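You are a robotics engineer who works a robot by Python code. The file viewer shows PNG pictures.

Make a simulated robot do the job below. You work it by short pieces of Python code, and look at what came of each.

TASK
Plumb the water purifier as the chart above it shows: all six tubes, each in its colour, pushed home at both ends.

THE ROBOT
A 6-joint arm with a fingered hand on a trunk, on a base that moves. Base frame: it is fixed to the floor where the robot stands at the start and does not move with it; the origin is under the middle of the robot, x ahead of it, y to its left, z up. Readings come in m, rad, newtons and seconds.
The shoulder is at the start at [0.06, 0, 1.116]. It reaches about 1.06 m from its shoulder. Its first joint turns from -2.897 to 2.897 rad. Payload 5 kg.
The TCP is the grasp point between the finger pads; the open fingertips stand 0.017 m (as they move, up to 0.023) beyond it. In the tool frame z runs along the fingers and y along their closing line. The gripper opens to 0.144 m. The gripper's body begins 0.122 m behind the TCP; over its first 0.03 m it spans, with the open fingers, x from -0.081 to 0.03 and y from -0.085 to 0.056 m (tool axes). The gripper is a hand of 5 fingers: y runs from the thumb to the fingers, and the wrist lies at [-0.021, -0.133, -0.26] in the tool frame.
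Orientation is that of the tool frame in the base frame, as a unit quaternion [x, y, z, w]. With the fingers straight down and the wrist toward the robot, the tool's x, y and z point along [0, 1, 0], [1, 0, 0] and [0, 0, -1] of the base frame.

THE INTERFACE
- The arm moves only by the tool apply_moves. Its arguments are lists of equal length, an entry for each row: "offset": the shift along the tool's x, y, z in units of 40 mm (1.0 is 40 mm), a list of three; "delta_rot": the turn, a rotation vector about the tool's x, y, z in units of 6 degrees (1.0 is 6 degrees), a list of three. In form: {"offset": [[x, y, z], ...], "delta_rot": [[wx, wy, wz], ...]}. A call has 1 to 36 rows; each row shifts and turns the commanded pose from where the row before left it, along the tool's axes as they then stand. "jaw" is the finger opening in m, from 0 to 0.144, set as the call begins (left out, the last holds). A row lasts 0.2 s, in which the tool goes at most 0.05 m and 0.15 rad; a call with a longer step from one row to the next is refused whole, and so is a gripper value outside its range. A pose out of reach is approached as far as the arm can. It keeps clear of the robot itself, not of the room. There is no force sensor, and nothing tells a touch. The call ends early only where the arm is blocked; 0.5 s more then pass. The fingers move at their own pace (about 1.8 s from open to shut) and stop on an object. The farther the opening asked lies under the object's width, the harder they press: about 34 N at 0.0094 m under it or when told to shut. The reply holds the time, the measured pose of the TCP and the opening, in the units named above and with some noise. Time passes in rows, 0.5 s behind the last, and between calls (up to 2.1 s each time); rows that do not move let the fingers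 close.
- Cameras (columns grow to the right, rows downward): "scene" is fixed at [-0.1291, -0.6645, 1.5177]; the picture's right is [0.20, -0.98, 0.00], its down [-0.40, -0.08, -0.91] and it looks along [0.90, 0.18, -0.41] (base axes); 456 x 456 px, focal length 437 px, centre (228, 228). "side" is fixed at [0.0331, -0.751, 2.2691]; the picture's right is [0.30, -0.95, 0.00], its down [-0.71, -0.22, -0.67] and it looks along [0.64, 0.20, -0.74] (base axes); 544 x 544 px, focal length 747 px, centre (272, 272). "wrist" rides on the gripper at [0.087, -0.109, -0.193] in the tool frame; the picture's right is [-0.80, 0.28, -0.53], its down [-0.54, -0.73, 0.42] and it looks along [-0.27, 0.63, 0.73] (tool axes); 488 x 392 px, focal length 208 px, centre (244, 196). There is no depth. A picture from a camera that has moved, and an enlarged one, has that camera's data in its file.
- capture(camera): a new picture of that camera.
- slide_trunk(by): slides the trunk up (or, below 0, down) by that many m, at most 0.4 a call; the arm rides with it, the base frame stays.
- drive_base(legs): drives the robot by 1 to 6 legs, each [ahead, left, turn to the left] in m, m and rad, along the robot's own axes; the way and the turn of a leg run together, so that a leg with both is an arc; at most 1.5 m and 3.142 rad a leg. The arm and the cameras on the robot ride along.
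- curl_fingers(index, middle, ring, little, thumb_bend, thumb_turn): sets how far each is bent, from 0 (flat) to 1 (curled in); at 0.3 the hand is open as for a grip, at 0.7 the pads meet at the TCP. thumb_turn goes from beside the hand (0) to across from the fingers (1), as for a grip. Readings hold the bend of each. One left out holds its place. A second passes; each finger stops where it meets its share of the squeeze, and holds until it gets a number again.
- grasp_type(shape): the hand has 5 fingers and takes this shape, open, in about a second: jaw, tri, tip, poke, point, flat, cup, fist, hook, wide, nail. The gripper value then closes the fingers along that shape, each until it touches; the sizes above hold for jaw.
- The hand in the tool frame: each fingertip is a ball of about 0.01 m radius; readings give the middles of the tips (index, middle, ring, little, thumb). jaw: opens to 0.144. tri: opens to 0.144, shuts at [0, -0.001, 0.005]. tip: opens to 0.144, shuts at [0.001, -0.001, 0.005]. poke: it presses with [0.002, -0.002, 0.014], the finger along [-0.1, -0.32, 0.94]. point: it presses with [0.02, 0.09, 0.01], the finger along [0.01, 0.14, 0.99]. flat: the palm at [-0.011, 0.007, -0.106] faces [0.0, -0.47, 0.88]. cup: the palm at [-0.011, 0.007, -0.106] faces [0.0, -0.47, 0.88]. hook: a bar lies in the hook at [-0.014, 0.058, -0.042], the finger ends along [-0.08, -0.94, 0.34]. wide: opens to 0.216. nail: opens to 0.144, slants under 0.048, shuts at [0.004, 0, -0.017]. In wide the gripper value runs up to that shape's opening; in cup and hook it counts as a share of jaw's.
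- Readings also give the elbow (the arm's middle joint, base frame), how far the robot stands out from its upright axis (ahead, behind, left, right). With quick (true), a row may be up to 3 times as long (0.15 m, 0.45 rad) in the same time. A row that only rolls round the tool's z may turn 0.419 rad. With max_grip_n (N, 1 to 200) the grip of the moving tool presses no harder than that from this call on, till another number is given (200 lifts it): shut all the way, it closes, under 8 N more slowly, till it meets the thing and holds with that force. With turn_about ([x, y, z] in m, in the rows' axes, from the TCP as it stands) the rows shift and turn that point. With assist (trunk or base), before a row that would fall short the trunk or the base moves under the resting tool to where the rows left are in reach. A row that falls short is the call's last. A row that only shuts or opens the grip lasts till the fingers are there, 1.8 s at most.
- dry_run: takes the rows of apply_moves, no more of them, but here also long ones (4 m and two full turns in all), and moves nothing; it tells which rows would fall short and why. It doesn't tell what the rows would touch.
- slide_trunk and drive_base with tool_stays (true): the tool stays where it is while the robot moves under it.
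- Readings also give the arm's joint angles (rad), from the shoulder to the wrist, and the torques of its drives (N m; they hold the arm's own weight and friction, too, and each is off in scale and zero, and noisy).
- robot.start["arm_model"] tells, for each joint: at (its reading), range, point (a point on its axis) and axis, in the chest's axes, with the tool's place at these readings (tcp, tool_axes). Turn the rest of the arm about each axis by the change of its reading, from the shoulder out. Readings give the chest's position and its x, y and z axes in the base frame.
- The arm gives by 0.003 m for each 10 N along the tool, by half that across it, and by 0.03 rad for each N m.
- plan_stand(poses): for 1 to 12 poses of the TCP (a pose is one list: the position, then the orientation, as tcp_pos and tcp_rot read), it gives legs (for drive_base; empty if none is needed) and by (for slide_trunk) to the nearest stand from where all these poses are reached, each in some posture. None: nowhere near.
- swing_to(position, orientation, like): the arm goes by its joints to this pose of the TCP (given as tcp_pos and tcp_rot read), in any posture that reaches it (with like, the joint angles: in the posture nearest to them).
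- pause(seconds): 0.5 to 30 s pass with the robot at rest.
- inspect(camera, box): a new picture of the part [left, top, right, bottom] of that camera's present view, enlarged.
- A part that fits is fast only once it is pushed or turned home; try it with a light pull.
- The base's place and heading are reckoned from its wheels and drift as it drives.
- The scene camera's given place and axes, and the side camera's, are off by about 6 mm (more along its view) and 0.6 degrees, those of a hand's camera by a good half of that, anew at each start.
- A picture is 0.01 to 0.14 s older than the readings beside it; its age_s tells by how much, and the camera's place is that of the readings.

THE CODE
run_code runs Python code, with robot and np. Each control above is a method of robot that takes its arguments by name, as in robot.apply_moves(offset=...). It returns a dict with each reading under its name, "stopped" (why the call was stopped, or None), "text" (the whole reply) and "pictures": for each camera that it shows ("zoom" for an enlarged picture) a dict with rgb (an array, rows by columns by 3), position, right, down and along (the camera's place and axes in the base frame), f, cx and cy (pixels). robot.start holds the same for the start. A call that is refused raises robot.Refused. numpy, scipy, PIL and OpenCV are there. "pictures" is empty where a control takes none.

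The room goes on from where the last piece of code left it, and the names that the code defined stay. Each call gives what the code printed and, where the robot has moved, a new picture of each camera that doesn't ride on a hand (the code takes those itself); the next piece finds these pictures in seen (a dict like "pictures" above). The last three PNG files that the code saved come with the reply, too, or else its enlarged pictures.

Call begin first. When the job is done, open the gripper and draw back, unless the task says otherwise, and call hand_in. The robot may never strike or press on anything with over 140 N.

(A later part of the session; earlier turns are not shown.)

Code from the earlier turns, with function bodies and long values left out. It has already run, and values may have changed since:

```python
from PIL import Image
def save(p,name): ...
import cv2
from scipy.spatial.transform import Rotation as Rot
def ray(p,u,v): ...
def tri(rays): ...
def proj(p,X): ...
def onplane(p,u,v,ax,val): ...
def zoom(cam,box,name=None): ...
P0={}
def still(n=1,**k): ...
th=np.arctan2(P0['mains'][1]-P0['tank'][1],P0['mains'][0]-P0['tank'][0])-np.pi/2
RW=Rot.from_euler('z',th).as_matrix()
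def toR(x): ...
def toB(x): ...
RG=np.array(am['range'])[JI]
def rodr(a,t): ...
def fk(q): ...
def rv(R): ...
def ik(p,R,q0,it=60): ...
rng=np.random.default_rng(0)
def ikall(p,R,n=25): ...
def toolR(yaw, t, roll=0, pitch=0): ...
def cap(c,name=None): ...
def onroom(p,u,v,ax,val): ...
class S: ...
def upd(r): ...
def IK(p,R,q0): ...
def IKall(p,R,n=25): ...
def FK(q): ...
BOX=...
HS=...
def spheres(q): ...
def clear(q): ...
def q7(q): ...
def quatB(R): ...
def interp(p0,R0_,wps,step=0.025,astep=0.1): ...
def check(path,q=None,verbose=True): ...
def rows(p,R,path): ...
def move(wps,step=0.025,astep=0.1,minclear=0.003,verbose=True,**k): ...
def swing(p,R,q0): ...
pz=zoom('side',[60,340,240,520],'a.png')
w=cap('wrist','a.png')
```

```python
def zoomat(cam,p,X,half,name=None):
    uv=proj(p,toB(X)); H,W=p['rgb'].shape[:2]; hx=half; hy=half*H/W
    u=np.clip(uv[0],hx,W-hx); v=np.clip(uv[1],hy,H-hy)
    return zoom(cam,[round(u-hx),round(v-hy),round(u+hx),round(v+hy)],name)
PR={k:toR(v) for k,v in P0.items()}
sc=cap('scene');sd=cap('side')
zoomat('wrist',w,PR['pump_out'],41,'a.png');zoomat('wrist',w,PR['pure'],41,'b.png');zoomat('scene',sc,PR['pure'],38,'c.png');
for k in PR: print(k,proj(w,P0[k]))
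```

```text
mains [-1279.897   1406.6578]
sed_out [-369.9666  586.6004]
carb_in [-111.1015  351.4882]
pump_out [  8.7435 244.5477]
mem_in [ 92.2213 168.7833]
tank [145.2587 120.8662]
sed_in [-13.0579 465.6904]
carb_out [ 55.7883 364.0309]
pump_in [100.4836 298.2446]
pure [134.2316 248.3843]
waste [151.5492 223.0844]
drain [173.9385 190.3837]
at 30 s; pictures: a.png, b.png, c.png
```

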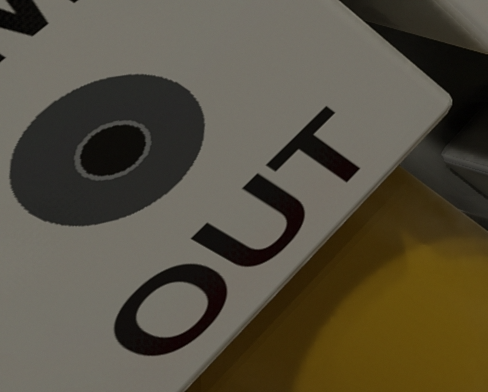

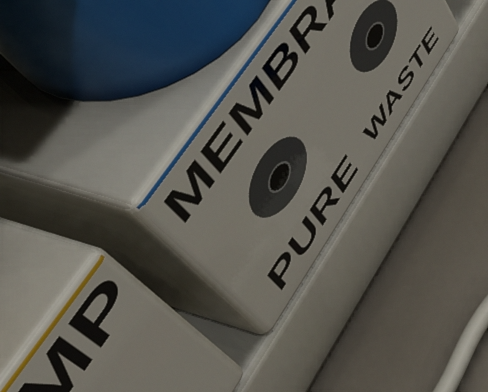

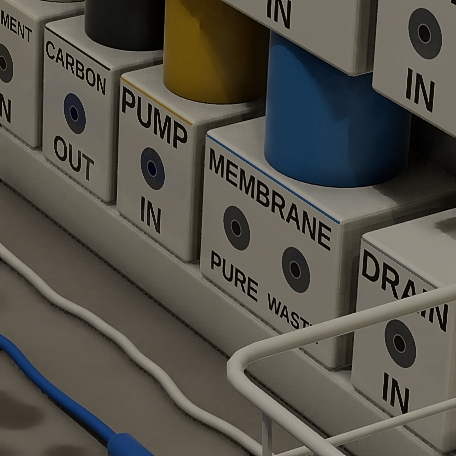

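```python
def camR(p):
    # camera dict in room frame
    C=np.array([toR(p['right']),toR(p['down']),toR(p['along'])]).T; U,_,Vt=np.linalg.svd(C)
    return dict(o=toR(p['position']),C=U@Vt,f=p['f'],cx=p['cx'],cy=p['cy'],rgb=p['rgb'])
CORR={'wrist':np.zeros(6),'scene':np.zeros(6),'side':np.zeros(6)}
def fix(c,cam,corr=None):
    d=CORR[cam] if corr is None else corr
    c=dict(c); c['o']=c['o']+c['C']@d[:3]; c['C']=c['C']@Rot.from_rotvec(d[3:]).as_matrix(); return c
def pj(c,X):
    d=(np.asarray(X)-c['o'])@c['C']; return np.stack([c['cx']+c['f']*d[...,0]/d[...,2],c['cy']+c['f']*d[...,1]/d[...,2]],-1)
def rayc(c,u,v):
    d=c['C']@np.array([(u-c['cx'])/c['f'],(v-c['cy'])/c['f'],1]); return c['o'],d/np.linalg.norm(d)
def plane(c,u,v,ax,val):
    o,d=rayc(c,u,v); return o+d*(val-o[ax])/d[ax]
def rect(c,org,eu,ev,nu,nv,res):
    U,V=np.meshgrid((np.arange(nu)-nu/2+0.5)*res,(np.arange(nv)-nv/2+0.5)*res)
    X=np.asarray(org)+U[...,None]*np.asarray(eu)+V[...,None]*np.asarray(ev)
    uv=(pj(c,X)-0.5).astype(np.float32)
    return cv2.remap(np.asarray(c['rgb']).astype(np.uint8),uv[...,0],uv[...,1],cv2.INTER_LINEAR,borderValue=(255,0,255))
def zraw(cam,c,X,half):
    uv=pj(c,X); H,W=c['rgb'].shape[:2]; hx=half; hy=half*H/W
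    u=np.clip(uv[0],hx,W-hx); v=np.clip(uv[1],hy,H-hy)
    return camR(zoom(cam,[round(u-hx),round(v-hy),round(u+hx),round(v+hy)]))
def finddisc(c,X):
    res=0.0002;n=300
    im=rect(c,X,[0,-1,0],[0,0,-1],n,n,res); g=cv2.GaussianBlur(im.astype(np.float32).mean(2),(0,0),1.0)
    hi=np.percentile(g,70); 
    m=(g<0.72*hi).astype(np.uint8); m=cv2.morphologyEx(m,cv2.MORPH_OPEN,np.ones((3,3)))
    cs,_=cv2.findContours(m,cv2.RETR_EXTERNAL,cv2.CHAIN_APPROX_NONE); best=None
    for k in cs:
        a=cv2.contourArea(k)
        if a<6000 or a>14000: continue
        (x,y),(d1,d2),_=cv2.fitEllipse(k)
        pts=k[:,0,:].astype(float); rr=np.hypot(pts[:,0]-x,pts[:,1]-y)
        if rr.std()<2.2 and abs(a/(np.pi*d1*d2/4)-1)<0.02:
            best=(np.asarray(X)+np.array([0,-(x-n/2+0.5)*res,-(y-n/2+0.5)*res]),(d1+d2)/2*res)
    return best,im
OBS=[]
def collect(cam):
    c=fix(camR(cap(cam)),cam); H,W=c['rgb'].shape[:2]; got=[]
    for k,X in PR.items():
        d=(X-c['o'])@c['C']
        if d[2]<0.05: continue
        uv=pj(c,X)
        if not(12<uv[0]<W-12 and 12<uv[1]<H-12): continue
        z0=zraw(cam,c,X,{'wrist':48,'scene':38,'side':46}[cam]); z=fix(z0,cam)
        b,im=finddisc(z,X)
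        if b is None: continue
        uv=pj(z,b[0]); z0=dict(z0); z0.pop('rgb')
        OBS.append((cam,k,z0,uv,S.r['time_s'])); got.append((k,np.round((b[0]-X)[1:]*1e3,1).tolist(),round(b[1]*1e3,1)))
    print(cam,got)
collect('wrist');collect('scene');collect('side')
for p,R in [([0.92,0.52,0.98],toolR(0,45,10)),([0.95,0.60,0.95],toolR(20,45,10)),([0.98,0.50,0.93],toolR(0,40,0)),([0.98,0.36,0.93],toolR(0,40,0)),([0.95,0.33,0.97],toolR(20,45,0))]:
    move([(p,R)]); upd(robot.pause(seconds=0.5)); collect('wrist')
cap('wrist','a.png');
```

```text
wrist [('mem_in', [-10.7, -2.4], 22.6), ('tank', [-9.1, -3.8], 22.4), ('carb_out', [-8.9, -5.3], 22.9), ('pump_in', [-12.2, -6.0], 22.9), ('pure', [-10.5, -7.0], 22.8), ('waste', [-9.6, -7.2], 22.6), ('drain', [-9.0, -7.4], 22.4)]
scene [('mains', [-7.5, 1.0], 22.4), ('sed_out', [-5.3, 1.2], 22.4), ('carb_in', [-5.8, 0.2], 22.3), ('pump_out', [-5.1, 0.7], 22.2), ('mem_in', [-4.8, 0.2], 22.2), ('tank', [-3.8, -0.1], 22.1), ('sed_in', [-7.9, 2.0], 22.4), ('carb_out', [-6.7, 1.3], 22.3), ('pump_in', [-7.0, 1.7], 22.3), ('pure', [-5.3, 0.9], 22.3), ('waste', [-4.3, 0.9], 22.2), ('drain', [-4.3, 0.9], 22.1)]
side [('mains', [5.7, -5.1], 22.7), ('sed_out', [7.5, -7.8], 22.7), ('carb_in', [4.8, -3.8], 22.4), ('pump_out', [4.5, -3.1], 22.4), ('mem_in', [3.8, -4.3], 22.4), ('tank', [3.4, -2.7], 22.3), ('sed_in', [7.4, -8.4], 22.5), ('carb_out', [7.1, -7.4], 22.5), ('pump_in', [6.0, -8.1], 22.5), ('pure', [6.3, -7.0], 22.5), ('waste', [6.6, -6.0], 22.4), ('drain', [5.3, -4.1], 22.3)]
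path 6 worst (0.108, 'w6', 'wall', 5) maxjump 0.08 limit margin 0.30 qend [-0.56  0.34  2.23  2.07 -0.98  0.68]
at [0.9177 0.5188 0.9772] err mm [-2.3 -1.2 -2.8] deg [-0.7   0.27 -0.38] open 0.0157
wrist [('carb_in', [-11.0, 2.6], 22.7), ('pump_out', [-11.0, 2.3], 22.6), ('mem_in', [-12.9, 0.8], 22.5), ('tank', [-10.3, -0.9], 22.3), ('sed_in', [-13.8, 0.3], 22.9), ('carb_out', [-12.6, -1.0], 22.7), ('pump_in', [-15.5, -1.4], 22.7), ('pure', [-13.1, -2.8], 22.6), ('waste', [-11.7, -3.1], 22.5), ('drain', [-10.1, -3.7], 22.3)]
path 4 worst (0.101, 'curl2', 'table', 3) maxjump 0.12 limit margin 0.33 qend [-0.56  0.43  2.2   1.66 -0.76  0.69]
at [0.9506 0.6018 0.9498] err mm [ 0.6  1.8 -0.2] deg [ 0.45 -0.19 -0.26] open 0.0157
wrist [('sed_out', [-15.1, 6.7], 23.0), ('carb_in', [-11.7, 4.0], 22.6), ('pump_out', [-11.7, 3.6], 22.5), ('mem_in', [-13.6, 2.2], 22.5), ('sed_in', [-15.1, 1.7], 22.9), ('carb_out', [-13.7, 0.3], 22.7), ('pump_in', [-16.8, -0.2], 22.7), ('pure', [-14.2, -1.6], 22.6), ('waste', [-12.6, -2.0], 22.5), ('drain', [-10.9, -2.6], 22.3)]
path 5 worst (0.093, 'curl2', 'table', 4) maxjump 0.11 limit margin 0.40 qend [-0.5   0.6   1.99  2.09 -1.08  0.54]
at [0.9828 0.4993 0.9324] err mm [ 2.8 -0.7  2.4] deg [-0.17 -0.13  0.3 ] open 0.0157
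wrist [('pump_out', [-13.2, 1.6], 22.9), ('mem_in', [-16.6, -0.2], 22.8), ('tank', [-14.7, -2.5], 22.5), ('sed_in', [-13.1, -3.0], 23.4), ('carb_out', [-13.4, -4.3], 23.2), ('pump_in', [-18.0, -5.1], 23.1), ('pure', [-16.4, -6.5], 23.0), ('waste', [-15.6, -6.8], 22.8), ('drain', [-14.6, -7.5], 22.5)]
path 6 worst (0.093, 'curl2', 'table', 4) maxjump 0.06 limit margin 0.41 qend [-0.21  0.51  2.16  1.73 -0.9   0.58]
at [0.9786 0.3606 0.931 ] err mm [-1.4  0.6  1. ] deg [ 0.15  0.06 -0.13] open 0.0157
wrist [('mem_in', [-9.2, 1.9], 22.7), ('tank', [-7.4, 0.1], 22.4), ('pump_in', [-10.3, -1.8], 23.1), ('pure', [-9.1, -2.7], 22.9), ('waste', [-8.3, -2.9], 22.7), ('drain', [-7.5, -3.2], 22.4)]
path 4 worst (0.084, 'curl2', 'counter', 3) maxjump 0.26 limit margin 0.13 qend [ 0.05  0.3   2.43  0.81 -0.72  0.93]
at [0.9518 0.3308 0.9677] err mm [ 1.8  0.8 -2.3] deg [0.22 0.3  0.45] open 0.0157
wrist [('mem_in', [-7.5, 2.5], 22.5), ('tank', [-5.7, 0.6], 22.3), ('carb_out', [-6.2, 1.6], 22.8), ('pump_in', [-8.6, 1.1], 22.7), ('pure', [-6.9, -0.4], 22.7), ('waste', [-5.8, -0.8], 22.5), ('drain', [-5.1, -1.6], 22.3)]
at 40 s; pictures: scene, side, a.png
```

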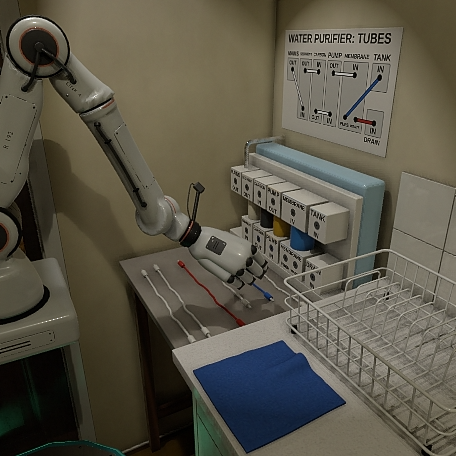

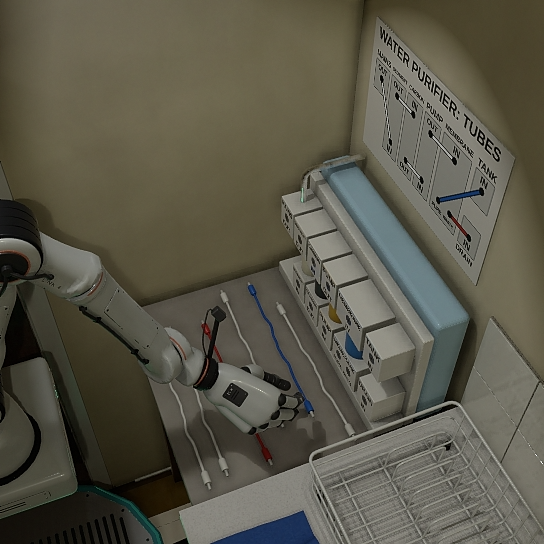

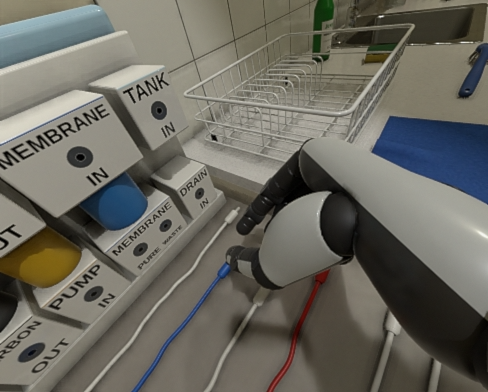

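```python
from scipy.optimize import least_squares
KEYS=list(PR); TOP=KEYS[:6]
def bundle(pose_sig=(0.0005,0.001)):
    times=sorted({o[4] for o in OBS if o[0]=='wrist'})
    def unpack(x):
        cr={'wrist':x[0:6],'scene':x[6:12],'side':x[12:18]}
        X0,sl,z1,z2,sz=x[18:23]; Ys=x[23:35]
        P={k:np.array([X0+sl*(Ys[i]-0.5),Ys[i],(z1 if k in TOP else z2)+sz*(Ys[i]-0.5)]) for i,k in enumerate(KEYS)}
        return cr,P,x[35:].reshape(-1,6)
    def res(x):
        cr,P,pn=unpack(x);out=[]
        for cam,k,c,uv,t in OBS:
            d=cr[cam]+(pn[times.index(t)] if cam=='wrist' else 0)
            cc=fix(c,cam,d); e=(pj(cc,P[k])-uv)/c['f']*np.linalg.norm(P[k]-cc['o'])
            out+=list(e/0.0002)
        out+=list(cr['wrist']/np.r_[[0.004]*3,[0.007]*3])
        for c in ['scene','side']: out+=list(cr[c]/np.r_[[0.015]*3,[0.015]*3])
        out+=list((pn/np.r_[[pose_sig[0]]*3,[pose_sig[1]]*3]).ravel()); out.append(x[22]/0.001)
        return np.array(out)
    x0=np.r_[np.zeros(18),1.102,0,1.068,0.917,0,[PR[k][1] for k in KEYS],np.zeros(6*len(times))]
    s=least_squares(res,x0,loss='soft_l1',x_scale=0.001); cr,P,pn=unpack(s.x)
    rr=res(s.x)[:2*len(OBS)]*0.2; print('rms mm',rr.std(),np.abs(rr).max()); print(cr); print(pn*1e3); print(s.x[18:23])
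    cov=np.linalg.inv(s.jac.T@s.jac); print('sd',np.sqrt(np.diag(cov))[:24]*1e3)
    return cr,P
cr,P=bundle()
for k in P: print(k,P[k])
```

```text
rms mm 0.025513755944756317 0.11376515111917002
{'wrist': array([ 0.0018, -0.0009, -0.001 , -0.0014, -0.0019, -0.0023]), 'scene': array([-0.0017,  0.0046, -0.0035,  0.0067, -0.0038,  0.0071]), 'side': array([-0.0012,  0.0003,  0.0032, -0.0027, -0.0006, -0.0004])}
[[-0.1266 -0.7754 -0.3651  0.668  -0.6572 -0.4322]
 [-0.1558  0.0224  0.0198 -0.4111  0.2015  0.0914]
 [ 0.3706  0.3158  0.3348 -0.3464  0.1531  0.3307]
 [-0.5416 -0.4836 -0.2928  3.096  -0.3161 -0.5313]
 [ 0.6986  0.0171  0.1048 -0.6729  0.2184  0.6635]
 [-0.0401  1.0017  0.1369 -0.2785  0.2583 -0.1372]]
[ 1.0925 -0.012   1.0753  0.9254 -0.0001]
sd [1.5508 2.3705 1.7942 1.2044 1.9272 2.0626 3.7336 2.864  3.7634 1.1692 2.5943 1.438  3.3905 2.9102 4.5427 1.4194 1.9222 2.0471 1.6089 2.5799 2.6435
 2.9204 0.9183 1.8916]
mains [1.0901 0.7031 1.0753]
sed_out [1.091  0.6282 1.0753]
carb_in [1.0919 0.5532 1.0753]
pump_out [1.0928 0.4783 1.0753]
mem_in [1.094  0.3804 1.0754]
tank [1.0952 0.2784 1.0754]
sed_in [1.091  0.6281 0.9254]
carb_out [1.0919 0.5532 0.9254]
pump_in [1.0928 0.4782 0.9254]
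pure [1.0937 0.4044 0.9254]
waste [1.0943 0.3563 0.9254]
drain [1.0952 0.2784 0.9254]
at 40 s; pictures: none, as the robot has not moved
```

```python
PB={k:toB(v) for k,v in P.items()}
th+=0.012; RW=Rot.from_euler('z',th).as_matrix(); PR={k:toR(v) for k,v in PB.items()}; CORR.update(cr); upd(S.r)
for k in PR: print(k,PR[k])
XF=np.mean([v[0] for v in PR.values()])
def shot(cam): return fix(camR(cap(cam)),cam)
def zat(cam,X,half,c=None):
    c=shot(cam) if c is None else c
    return fix(zraw(cam,c,np.asarray(X),half),cam)
def topview(c,ctr,size,res,name=None,grid=0.05):
    n=int(size/res); im=rect(c,ctr,[0,-1,0],[-1,0,0],n,n,res).copy()
    if grid:
        for g in np.arange(np.ceil((ctr[0]-size/2)/grid)*grid,ctr[0]+size/2,grid):
            v=int(n/2-(g-ctr[0])/res); cv2.line(im,(0,v),(8,v),(255,255,0),1); cv2.putText(im,'%.2f'%g,(10,v+4),0,0.35,(255,255,0),1)
        for g in np.arange(np.ceil((ctr[1]-size/2)/grid)*grid,ctr[1]+size/2,grid):
            u=int(n/2-(g-ctr[1])/res); cv2.line(im,(u,0),(u,8),(255,255,0),1); cv2.putText(im,'%.2f'%g,(u-14,20),0,0.35,(255,255,0),1)
    if name: Image.fromarray(im).save(name)
    return im
move([([0.95,0.40,1.0],toolR(0,40)),([0.92,0.45,1.15],toolR(0,45))])
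z=fix(camR(zoom('side',[120,255,390,525])),'side'); topview(z,[0.92,0.47,0.85],0.64,0.0008,'a.png')
z=fix(camR(zoom('scene',[110,190,310,390])),'scene'); topview(z,[0.92,0.47,0.85],0.64,0.0008,'b.png');
```

```text
mains [1.0985 0.69   1.0753]
sed_out [1.0985 0.615  1.0753]
carb_in [1.0985 0.5401 1.0753]
pump_out [1.0985 0.4651 1.0753]
mem_in [1.0985 0.3672 1.0754]
tank [1.0985 0.2653 1.0754]
sed_in [1.0985 0.615  0.9254]
carb_out [1.0985 0.5401 0.9254]
pump_in [1.0985 0.4651 0.9254]
pure [1.0985 0.3912 0.9254]
waste [1.0985 0.3432 0.9254]
drain [1.0985 0.2652 0.9254]
path 11 worst (0.102, 'curl2', 'counter', 0) maxjump 0.33 limit margin 0.16 qend [-0.51 -0.02  2.22  2.31 -1.23  0.24]
at [0.9184 0.4518 1.1503] err mm [-1.6  1.8  0.3] deg [-0.18  0.13 -0.2 ] open 0.0157
at 43 s; pictures: scene, side, a.png, b.png
```

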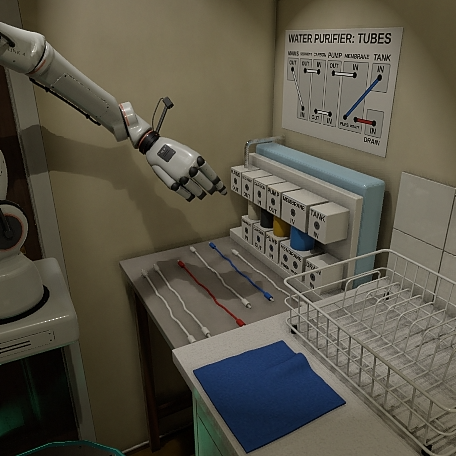

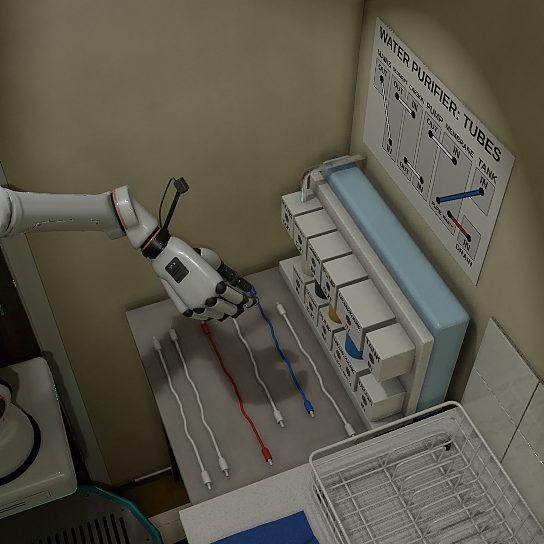

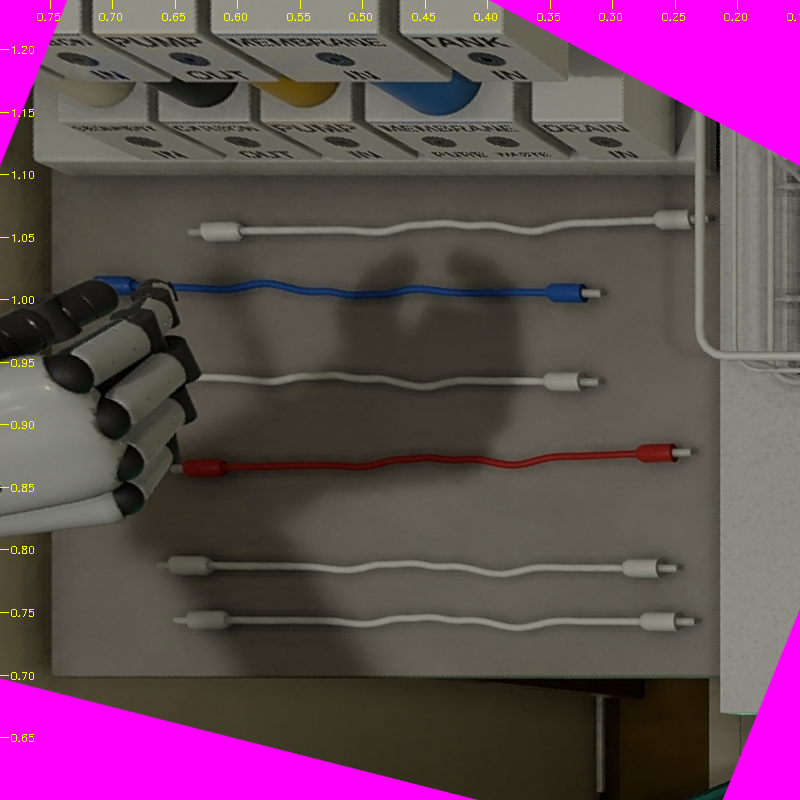

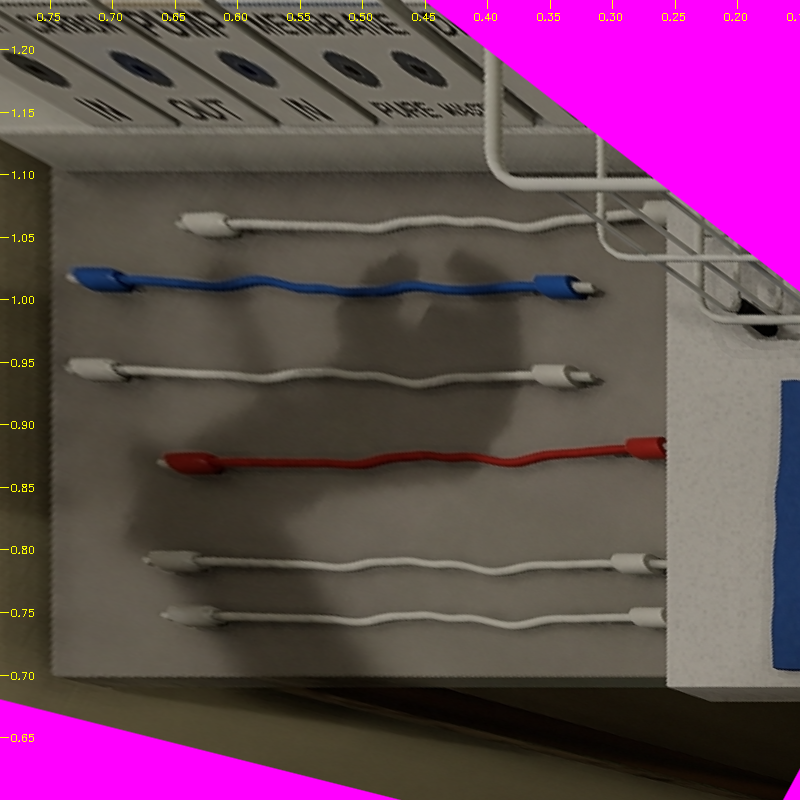

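```python
sc=shot('scene');sd=shot('side')
for a,b in [((285,29),(378,17)),((404,26),(516,155)),((385,157),(475,285))]:
    print(tri([rayc(sc,*a),rayc(sd,*b)]))
w=shot('wrist')
X=np.array([1.007,0.33,0.858])
zs=[zat('wrist',X,41,w),zat('side',X,46,sd),zat('scene',X,38,sc)]
def crop(c,X,hw=0.035,n=420):
    # virtual view aimed at X, upright
    d=np.asarray(X)-c['o'];L=np.linalg.norm(d);d=d/L
    rr=np.cross(d,[0,0,1.]);rr/=np.linalg.norm(rr);dn=np.cross(d,rr)
    im=rect(c,X,rr,dn,n,n,2*hw/n)
    return dict(o=c['o'],C=np.array([rr,dn,d]).T,f=L/(2*hw/n),cx=n/2,cy=n/2,rgb=im)
vs=[crop(z,X) for z in zs]
Image.fromarray(np.hstack([v['rgb'] for v in vs])).save('a.png')
```

```text
(array([1.2804, 0.6976, 1.534 ]), [0.002608202026849919, 0.0026082020268501254])
(array([1.2887, 0.248 , 1.5333]), [0.0007299210608665587, 0.0007299210608663303])
(array([1.2846, 0.2463, 1.2326]), [0.0005754973321197545, 0.0005754973321196905])
at 43 s; pictures: a.png
```

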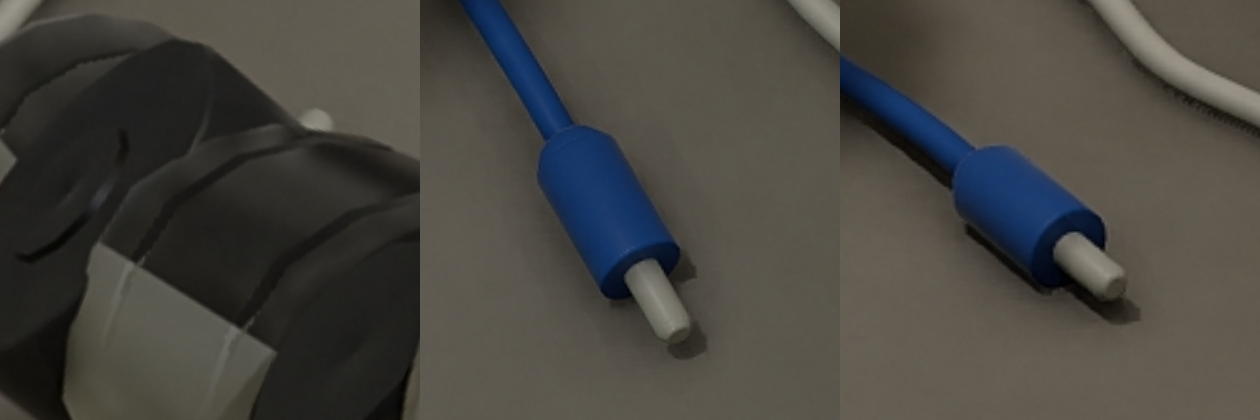

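```python
from scipy.ndimage import map_coordinates
from scipy.optimize import minimize
DIM=dict(rb=0.0075,Lb=0.026,rs=0.0032,Ls=0.017)
def axis(yaw,pit): 
    y,p=np.radians(yaw),np.radians(pit); return np.array([np.cos(y)*np.cos(p),np.sin(y)*np.cos(p),np.sin(p)])
def ang(a): return np.degrees(np.arctan2(a[1],a[0])),np.degrees(np.arcsin(a[2]/np.linalg.norm(a)))
def edges(c,F,a,D=None,parts='bsftr'):
    D=DIM if D is None else D
    v=c['o']-F; v/=np.linalg.norm(v); n=np.cross(a,v); n/=np.linalg.norm(n); m=np.cross(n,a)  # m: toward camera
    front=a@v>0; Pn=[];Tn=[]
    def line(s0,s1,r,k):
        s=np.linspace(s0,s1,k)[:,None]
        for sg in (1,-1): Pn.append(F+s*a+sg*r*n);Tn.append(np.tile(a,(k,1)))
    def arc(s,r,a0,a1,k):
        t=np.radians(np.linspace(a0,a1,k))[:,None]
        Pn.append(F+s*a+r*(np.cos(t)*m+np.sin(t)*n));Tn.append(-np.sin(t)*m+np.cos(t)*n)
    hid=(D['rb']*abs(a@v)/np.sqrt(1-(a@v)**2)) if not front else 0
    if 'b' in parts: line(-D['Lb']+0.001,-0.001,D['rb'],14)
    if 's' in parts and hid<D['Ls']-0.005: line(0.001+hid,D['Ls']-0.003,D['rs'],10)
    if 'f' in parts:
        arc(0,D['rb'],-80,80,12)
        if front: arc(0,D['rb'],100,140,4);arc(0,D['rb'],220,260,4)
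    if 't' in parts:
        if front: arc(D['Ls'],D['rs']*0.7,130,230,5)
        else: arc(D['Ls'],D['rs']*0.7,-50,50,5)
    if 'r' in parts: arc(-D['Lb'],D['rb'],-70,70,6)
    Pn=np.vstack(Pn);Tn=np.vstack(Tn); uv=pj(c,Pn); t=pj(c,Pn+1e-4*Tn)-uv; t/=np.linalg.norm(t,axis=1)[:,None]+1e-12
    return uv,np.c_[-t[:,1],t[:,0]]
def grads(v,sig):
    im=np.log(cv2.GaussianBlur(v['rgb'].astype(np.float32),(0,0),sig)+25)
    return cv2.Sobel(im,cv2.CV_32F,1,0)/8*sig,cv2.Sobel(im,cv2.CV_32F,0,1)/8*sig
def score(vs,G,F,a,D=None,parts='bsftr'):
    tot=0
    for v,(gx,gy) in zip(vs,G):
        uv,nn=edges(v,F,a,D,v.get('parts',parts)); m=(uv-0.5).astype(np.float32)[None]
        def samp(g):
            x=np.clip(uv[:,0]-0.5,0,g.shape[1]-1.001);y=np.clip(uv[:,1]-0.5,0,g.shape[0]-1.001);x0=x.astype(int);y0=y.astype(int);fx=(x-x0)[:,None];fy=(y-y0)[:,None]
            return g[y0,x0]*(1-fx)*(1-fy)+g[y0,x0+1]*fx*(1-fy)+g[y0+1,x0]*(1-fx)*fy+g[y0+1,x0+1]*fx*fy
        a_,b_=samp(gx),samp(gy)
        gn=np.sqrt(((a_*nn[:,:1]+b_*nn[:,1:])**2).mean(1)); gt=np.sqrt(((-a_*nn[:,1:]+b_*nn[:,:1])**2).mean(1))
        tot+=(gn/np.sqrt(gn**2+4*gt**2+0.04**2)).sum()
    return tot
def fitplug(vs,F,a,fixz=False,dims=False,sp=0.003,sa=5,N=1500,parts='bsftr'):
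    y,p=ang(a); x0=np.r_[np.asarray(F)*1e3,y/2,p/2]; free=np.array([1,1,0,1,0.]) if fixz else np.ones(5)
    def un(x):
        D=dict(DIM)
        if len(x)>5:
            for k,d in zip(['rb','Lb','rs','Ls'],x[5:]): D[k]+=d*1e-3
        z=x0+x[:5]*free; return z[:3]/1e3,axis(z[3]*2,z[4]*2),D
    G=[grads(v,4) for v in vs]
    C=rng.normal(size=(N,5))*np.r_[[sp*1e3]*3,sa/2,sa/2]*0.7; C[0]=0
    sc_=np.array([score(vs,G,*un(x),parts) for x in C]); cand=list(C[np.argsort(-sc_)[:6]])
    for sig in (4,2):
        G=[grads(v,sig) for v in vs]; out=[]
        for x in cand:
            if dims and len(x)==5: x=np.r_[x,0,0,0,0]
            s=minimize(lambda x:-score(vs,G,*un(x),parts),x,method='Nelder-Mead',options=dict(initial_simplex=np.vstack([x,x+np.eye(len(x))*0.15*sig]),xatol=0.02,fatol=0.02,maxfev=1200)); out.append((s.fun,s.x))
        out.sort(key=lambda t:t[0]); cand=[o[1] for o in out[:2]]
    F,a,D=un(cand[0]); n=sum(len(edges(v,F,a,D,v.get('parts',parts))[0]) for v in vs)
    return F,a,D,-out[0][0]/n
def show(vs,F=None,a=None,name='a.png',D=None,marks=(),gain=1.0):
    ims=[]
    for v in vs:
        im=np.clip(v['rgb'].astype(float)*gain,0,255).astype(np.uint8).copy()
        if F is not None:
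            for u in edges(v,F,a,D)[0]: cv2.circle(im,(int(u[0]),int(u[1])),1,(0,255,0),-1)
        for m in marks:
            u=pj(v,m); cv2.drawMarker(im,(int(u[0]),int(u[1])),(255,255,0),0,9,1)
        ims.append(im)
    Image.fromarray(np.hstack(ims)).save(name)
import time;t0=time.time()
F,a,D,s=fitplug(vs[1:],[1.007,0.322,0.858],axis(-90,0),dims=True); print(F,ang(a),D,s,time.time()-t0); show(vs[1:],F,a,'a.png',D,gain=1.4)
X=np.array([0.935,0.325,0.858]); vs2=[crop(zat('wrist',X,41,w),X),crop(zat('side',X,46,sd),X),crop(zat('scene',X,38,sc),X)]
F,a,D,s=fitplug(vs2[1:],X,axis(-90,0),dims=True); print(F,ang(a),D,s); show(vs2,F,a,'b.png',D,gain=1.4)
print(plane(sc,275,100,0,1.287),plane(sd,356,100,0,1.287))
```

```text
[1.0034 0.3191 0.8571] (np.float64(-91.90060393126609), np.float64(3.098268108454114)) {'rb': np.float64(0.007207932609831692), 'Lb': np.float64(0.025318064762947835), 'rs': np.float64(0.0030525184126719137), 'Ls': np.float64(0.018032035438962844)} 0.8458973361228639 12.550251245498657
[0.9324 0.3192 0.858 ] (np.float64(-91.86083315377788), np.float64(2.556532358437123)) {'rb': np.float64(0.007292975471230909), 'Lb': np.float64(0.02598083955972753), 'rs': np.float64(0.003024518575374483), 'Ls': np.float64(0.014517692903646458)} 0.8045731804564596
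[1.287  0.7537 1.3158] [1.287  0.7566 1.3049]
at 43 s; pictures: a.png, b.png
```

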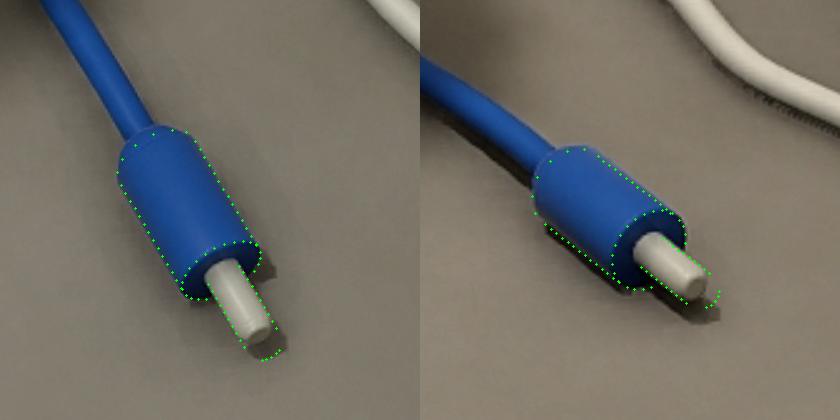

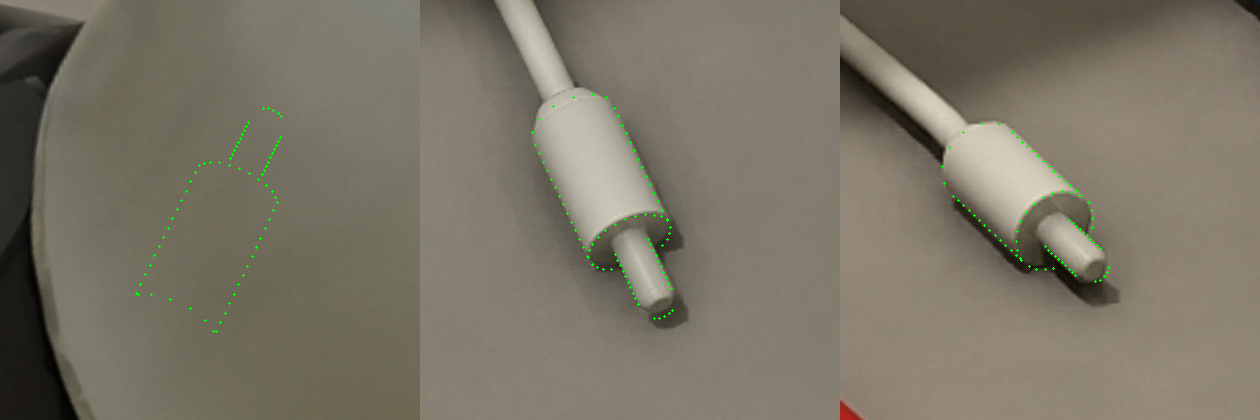

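```python
DIM.update(rb=0.0072,Lb=0.025,rs=0.003,Ls=0.0145); ZT=0.850
BOX['table']=([0.70,0.19,0.78],[1.32,0.80,ZT]); BOX['wall']=([-1,0.752,0],[2,1,3]); BOX['blocks']=([XF,0.22,0.8],[1.32,0.76,1.118]); BOX['counter']=([0.66,-1,0],[1.32,0.19,0.915]); BOX['rack']=([0.90,-0.5,0.9],[1.3,0.15,1.05]); BOX['handle']=([0.2,0.68,0.93],[0.44,0.8,1.03])
TIP=np.array([0.001,0,0.005]); SG=0.0135
def graspP(F,a,R,z=None):
    c=np.asarray(F)-SG*np.asarray(a)
    if z is not None: c[2]=z
    return c-R@TIP
def views(X,cams=('wrist','side','scene'),hw=0.035):
    out=[]
    for cam in cams:
        c=shot(cam); L=np.linalg.norm(np.asarray(X)-c['o']); half=max({'wrist':41,'side':46,'scene':38}[cam],int(c['f']*hw/L*1.3))
        v=crop(zat(cam,X,half,c),X,hw); v['cam']=cam; out.append(v)
    return out
X=np.array([0.865,0.635,0.857]); vs=views(X,('side','scene'))
F,a,_,s=fitplug(vs,[0.865,0.640,0.8575],axis(90,0),fixz=True,N=600); print(F,ang(a),s); show(vs,F,a,'a.png',gain=1.4)
R=toolR(ang(a)[0],32)
move([([0.94,0.45,0.98],toolR(0,38)),([0.90,0.55,0.94],toolR(45,38)),(graspP(F,a,R,0.90),R)],jaw=0.036)
vs=views(F-0.008*a); F,a,_,s=fitplug(vs,F,a,N=400); print(F,ang(a),s); show(vs,F,a,'b.png',gain=1.4)
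cap('wrist','c.png');
```

```text
[0.8637 0.6322 0.8575] (np.float64(91.60834856386707), np.float64(0.0)) 0.8479319130143825
path 24 worst (0.061, 'curl2', 'table', 23) maxjump 0.19 limit margin 0.07 qend [-0.17  0.41  2.37 -0.58 -0.61  1.29]
at [0.8655 0.6149 0.9033] err mm [ 1.3 -0.3 -0.4] deg [ 0.07 -0.45 -0.06] open 0.0341
[0.8645 0.6337 0.857 ] (np.float64(91.73367812560268), np.float64(2.308994526974314)) 0.4259906740342005
at 49 s; pictures: scene, side, a.png, b.png, c.png
```

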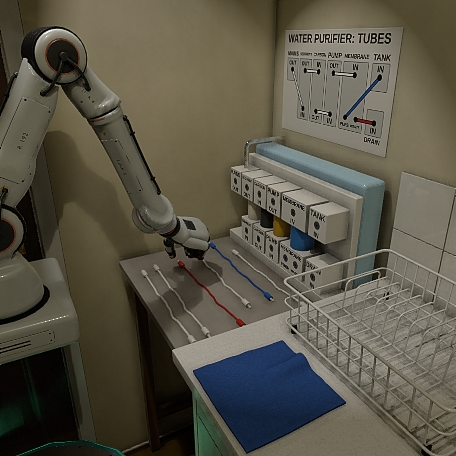

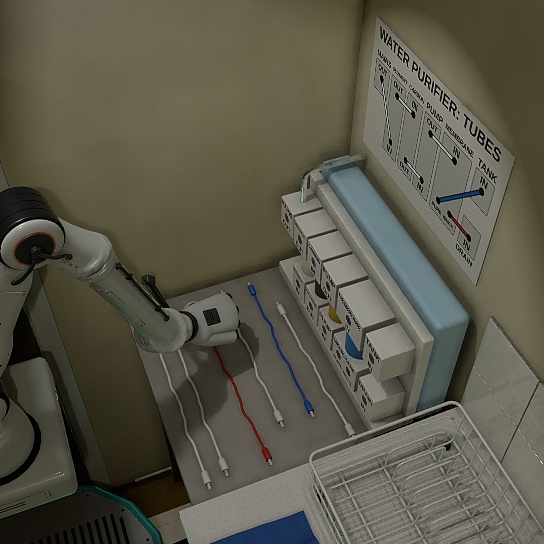

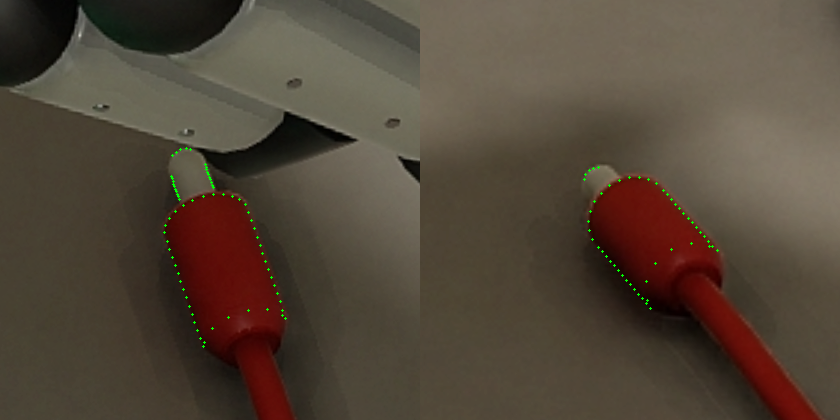

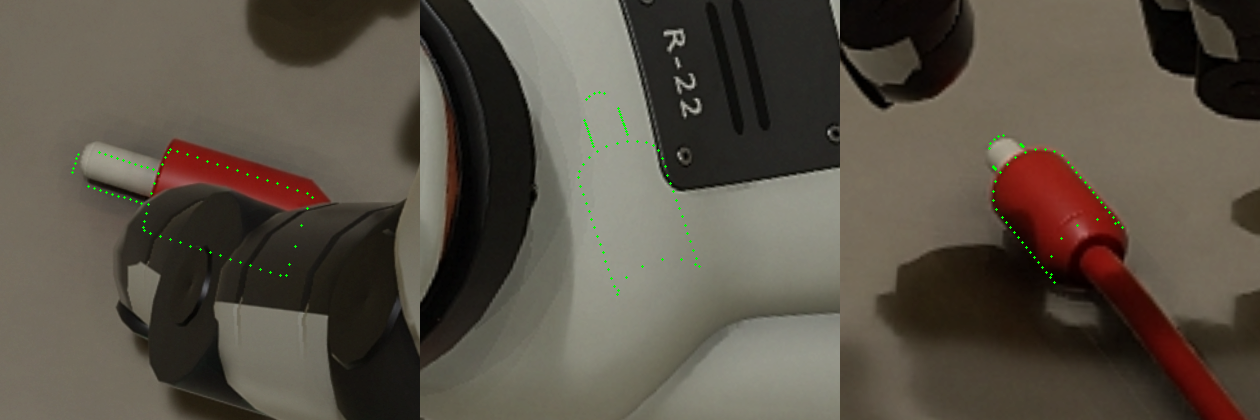

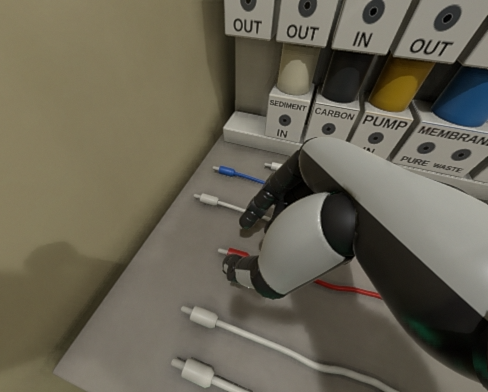

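```python
def rel(d,Rd=None,n=1,**k):
    # relative move of commanded pose, room axes
    R1=S.R if Rd is None else Rd@S.R
    v=Rot.from_matrix(S.R.T@R1).as_rotvec()
    path=[(S.p+np.asarray(d,float)*i/n,S.R@Rot.from_rotvec(v*i/n).as_matrix()) for i in range(1,n+1)]
    O,D=rows(S.p,S.R,path); r=upd(robot.apply_moves(offset=O,delta_rot=D,**k))
    if r['stopped']: print('STOPPED',r['stopped'])
    return r
F=np.array([0.8645,0.6325,0.857]);a=axis(91.7,0)
move([(graspP(F,a,R,0.866),R)],step=0.012)
print(S.r['fingertips'],S.r['joint torques'])
vs=views(F-0.008*a,('wrist','scene')); show(vs,F,a,'a.png',gain=1.6,marks=[S.p+S.R@np.array(S.r['fingertips'][i]) for i in (0,4)])
z=zat('scene',S.p+[0,-0.03,0.02],40); Image.fromarray(np.clip(z['rgb']*1.6,0,255).astype(np.uint8)).save('b.png')
```

```text
path 3 worst (0.027, 'curl2', 'table', 2) maxjump 0.04 limit margin 0.20 qend [-0.17  0.52  2.35 -0.48 -0.69  1.21]
at [0.8657 0.6149 0.8713] err mm [ 0.7 -0.7  1.6] deg [ 0.31  0.24 -0.09] open 0.0341
[[-0.0002, 0.0275, 0.0064], [-0.0128, -0.0048, -0.0662], [-0.0351, -0.0104, -0.0792], [-0.0522, -0.0111, -0.088], [0.0007, -0.0288, 0.005]] [0.8, -24.53, 0.09, -9.18, 0.47, -2.17, -0.14]
at 50 s; pictures: scene, side, a.png, b.png
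```

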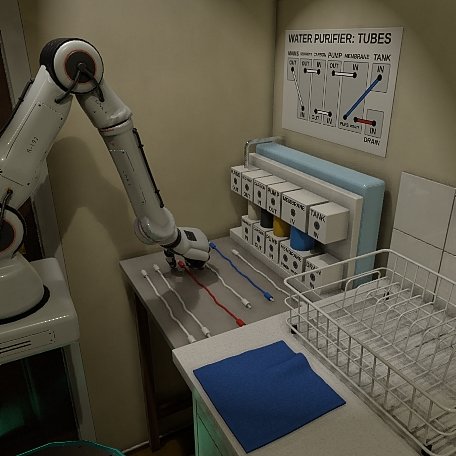

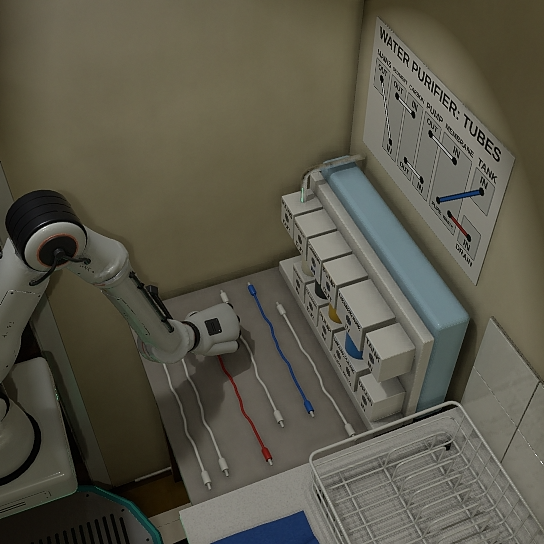

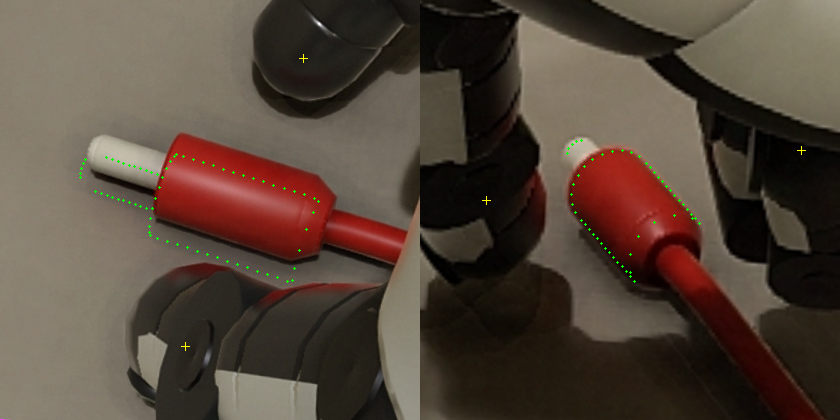

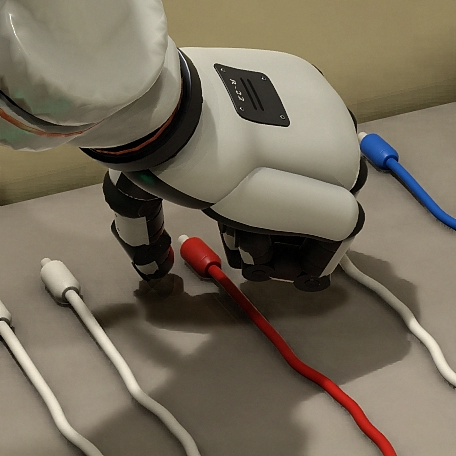

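```python
def localize(verbose=True,keys=None):
    c=shot('wrist'); H,W=c['rgb'].shape[:2]; ob=[]
    for k,X in PR.items():
        if keys and k not in keys: continue
        d=(X-c['o'])@c['C']
        if d[2]<0.05: continue
        uv=pj(c,X)
        if not(10<uv[0]<W-10 and 10<uv[1]<H-10): continue
        z=zat('wrist',X,48,c); b,im=finddisc(z,X)
        if b is not None: ob.append((k,z,pj(z,b[0])))
    p0=S.p.copy()
    def ap(c,x):
        Rd=Rot.from_rotvec(x[3:]).as_matrix(); c=dict(c); c['o']=p0+x[:3]+Rd@(c['o']-p0); c['C']=Rd@c['C']; return c
    def res(x):
        out=[]
        for k,z,uv in ob: out+=list((pj(ap(z,x),PR[k])-uv)/z['f']*np.linalg.norm(PR[k]-z['o'])/0.00007)
        return np.r_[out,x[:3]/0.003,x[3:]/0.008]
    s=least_squares(res,np.zeros(6),x_scale=0.001); x=s.x; sd_=np.sqrt(np.diag(np.linalg.inv(s.jac.T@s.jac)))
    if verbose: print('loc',[o[0] for o in ob],'d mm',np.round(x[:3]*1e3,1),'deg',np.round(np.degrees(x[3:]),2),'sd',np.round(sd_[:3]*1e3,1),'rms',round(float(res(x)[:-6].std()*0.07),3) if ob else None)
    return p0+x[:3],Rot.from_rotvec(x[3:]).as_matrix()@S.R,(lambda c:ap(c,x)),len(ob)
pt,Rt,ap,n=localize()
vs=views(F-0.008*a,('wrist','scene')); vs[0]=ap(vs[0])
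F2,a2,_,s=fitplug(vs,F,a,N=300); print(F2,ang(a2),s)
show(vs,F2,a2,'a.png',gain=1.6,marks=[pt+Rt@np.array(S.r['fingertips'][i]) for i in (0,4)])
print(pt+Rt@TIP, FK(S.q)[0]-S.p)
```

```text
loc ['sed_in', 'carb_out', 'pump_in', 'pure'] d mm [-3.9 -0.5 -1.3] deg [-0.06  0.03 -0.04] sd [0.5 0.3 1.6] rms 0.005
[0.8639 0.6325 0.8577] (np.float64(92.05643641724049), np.float64(2.0970384502362887)) 0.8189278748016616
[0.8617 0.6179 0.8664] [ 0.0009  0.0019 -0.0003]
at 50 s; pictures: a.png
```

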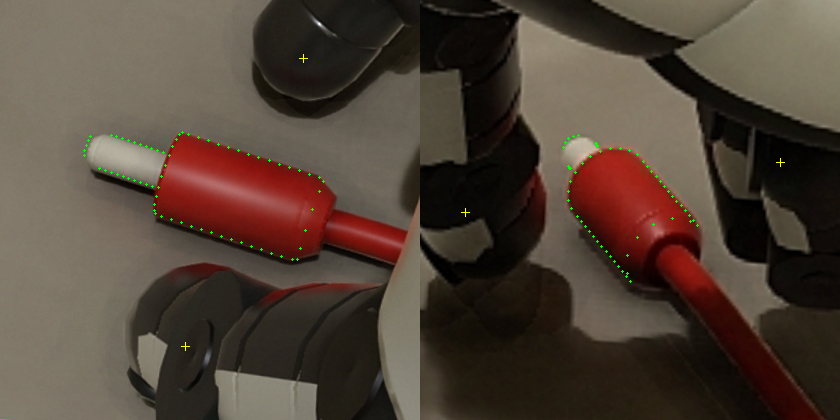

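```python
Rz=Rot.from_euler('z',-0.012).as_matrix()
for o in OBS: o[2]['o']=Rz@o[2]['o']; o[2]['C']=Rz@o[2]['C']
collect('wrist')
move([(S.p+[0,0,0.05],S.R)],verbose=False)
for p,R_ in [([0.92,0.52,0.92],toolR(90,32)),([0.92,0.42,0.93],toolR(120,30)),([0.90,0.42,0.93],toolR(145,25)),([0.95,0.48,0.93],toolR(100,35,-20)),([0.98,0.55,0.93],toolR(70,45,10)),([0.98,0.55,0.93],toolR(45,45,0)),([1.0,0.55,0.93],toolR(10,40,25)),([0.98,0.42,0.93],toolR(-15,32,0))]:
    move([(p,R_)],verbose=False); upd(robot.pause(seconds=0.5)); collect('wrist')
cr,P=bundle((0.0007,0.0015))
for k in P: print(k,P[k]-PR[k])
```

```text
wrist [('sed_in', [0.2, 3.1], 21.7), ('carb_out', [1.1, 3.1], 21.7), ('pump_in', [1.9, 3.0], 21.7), ('pure', [2.8, 3.0], 21.8)]
wrist [('mains', [-4.2, 1.5], 21.6), ('sed_out', [-2.9, 1.5], 21.6), ('carb_in', [-1.7, 1.5], 21.6), ('pump_out', [-0.5, 1.4], 21.7), ('mem_in', [1.0, 1.4], 21.7), ('sed_in', [-3.0, 4.1], 21.6), ('carb_out', [-1.7, 4.0], 21.5)]
wrist [('sed_out', [-3.8, 1.9], 21.5), ('carb_in', [-2.3, 1.8], 21.5), ('pump_out', [-0.8, 1.8], 21.5), ('mem_in', [1.2, 1.7], 21.6), ('sed_in', [-3.6, 4.8], 21.5), ('carb_out', [-2.1, 4.8], 21.5)]
wrist [('mains', [-4.5, 1.6], 21.6), ('sed_out', [-3.3, 1.7], 21.6), ('carb_in', [-2.1, 1.8], 21.6), ('pump_out', [-0.9, 1.9], 21.6), ('sed_in', [-3.4, 4.1], 21.5)]
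wrist [('mains', [-2.9, 2.4], 21.7), ('sed_out', [-2.2, 2.3], 21.7), ('carb_in', [-1.4, 2.1], 21.7), ('pump_out', [-0.6, 2.0], 21.7), ('mem_in', [0.4, 1.9], 21.7), ('sed_in', [-2.1, 3.9], 21.7), ('carb_out', [-1.2, 3.9], 21.7)]
wrist [('mains', [-2.3, 0.9], 21.7), ('sed_out', [-1.4, 1.0], 21.7), ('carb_in', [-0.4, 1.0], 21.7), ('pump_out', [0.5, 1.1], 21.7), ('sed_in', [-1.5, 2.8], 21.7), ('carb_out', [-0.5, 3.0], 21.6), ('waste', [2.1, 3.2], 21.6), ('drain', [3.2, 3.3], 21.7)]
wrist [('sed_out', [-1.0, -0.7], 22.0), ('carb_in', [-0.9, -0.5], 22.0), ('pump_out', [-0.9, -0.4], 22.0), ('mem_in', [-0.7, -0.3], 21.9), ('sed_in', [-1.2, -0.6], 21.9), ('carb_out', [-1.1, -0.4], 21.9), ('pump_in', [-1.0, -0.3], 21.9), ('pure', [-1.0, -0.2], 22.0), ('drain', [-0.8, -0.0], 21.8)]
wrist [('pump_out', [-0.1, -0.9], 22.1), ('sed_in', [-0.1, -1.5], 21.9), ('carb_out', [-0.2, -1.3], 21.9), ('pump_in', [-0.3, -1.1], 21.9), ('pure', [-0.5, -1.0], 22.0), ('waste', [-0.5, -0.8], 21.9), ('drain', [-0.5, -0.7], 21.9)]
wrist [('mem_in', [-0.1, -0.5], 22.1), ('tank', [-0.9, -0.6], 22.1), ('pump_in', [0.5, -1.2], 22.1), ('pure', [-0.0, -1.4], 22.1), ('waste', [-0.4, -1.5], 22.0), ('drain', [-1.1, -1.7], 22.1)]
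rms mm 0.021703258973229545 0.0891692268233672
{'wrist': array([-0.0006,  0.0003, -0.0013, -0.0018, -0.0031, -0.0031]), 'scene': array([ 0.0007,  0.0038, -0.0014,  0.0068, -0.0051,  0.0066]), 'side': array([ 0.0014, -0.0012,  0.0045, -0.0025, -0.0015, -0.0013])}
[[ 0.0031 -0.9769 -0.7692  0.7857 -0.685  -0.7336]
 [ 0.1327  0.2817 -0.0138 -0.5088  0.6644 -0.1458]
 [ 0.4565  0.1528  0.8512 -0.1255  0.2347  0.2948]
 [-0.3673 -0.3618 -0.7102  3.2998 -0.1803 -0.6466]
 [ 0.7578  0.0402 -0.1988 -0.6926  0.2141  0.6233]
 [-0.2302  0.522   0.6746  0.013   0.3858 -0.0183]
 [ 0.3094  0.5136  0.0806 -0.9382  0.6265  0.0786]
 [-0.6867  0.3913 -0.6767 -0.4961 -0.7107 -0.8601]
 [ 0.0053  0.5619 -0.645  -0.0265  0.3676 -0.5183]
 [-0.0154 -0.5135  0.5572  1.5837  0.2337  0.255 ]
 [-0.0128  0.2592  0.5698 -1.1697  0.2627 -0.3015]
 [ 0.6421  0.0156  0.2697  0.0747  0.0844  0.7058]
 [-0.7717 -0.9852  0.4283  0.0804 -0.8449  1.1039]
 [-0.2628 -0.1713 -0.1097 -0.689  -0.192   0.6258]
 [ 0.0164 -0.2936 -0.4008  0.7585 -0.78   -0.5099]]
[ 1.1004 -0.0014  1.0751  0.9251  0.    ]
sd [0.3963 0.8497 1.0807 0.6975 1.3801 1.6738 2.6128 1.6854 3.3048 0.9527 2.0917 1.2281 2.4099 1.9109 4.2075 1.051  1.5837 1.7015 0.627  2.0931 1.3025
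 1.4128 0.6322 0.8858]
mains [ 0.0017  0.0023 -0.0002]
sed_out [ 0.0018  0.0023 -0.0002]
carb_in [ 0.0019  0.0022 -0.0002]
pump_out [ 0.002   0.0022 -0.0002]
mem_in [ 0.0022  0.0022 -0.0002]
tank [ 0.0023  0.0021 -0.0002]
sed_in [ 0.0018  0.0023 -0.0003]
carb_out [ 0.0019  0.0023 -0.0003]
pump_in [ 0.002   0.0022 -0.0003]
pure [ 0.0021  0.0022 -0.0003]
waste [ 0.0022  0.0022 -0.0003]
drain [ 0.0023  0.0022 -0.0003]
at 69 s; pictures: scene, side, 292_zoom.png, 293_zoom.png, 294_zoom.png
```

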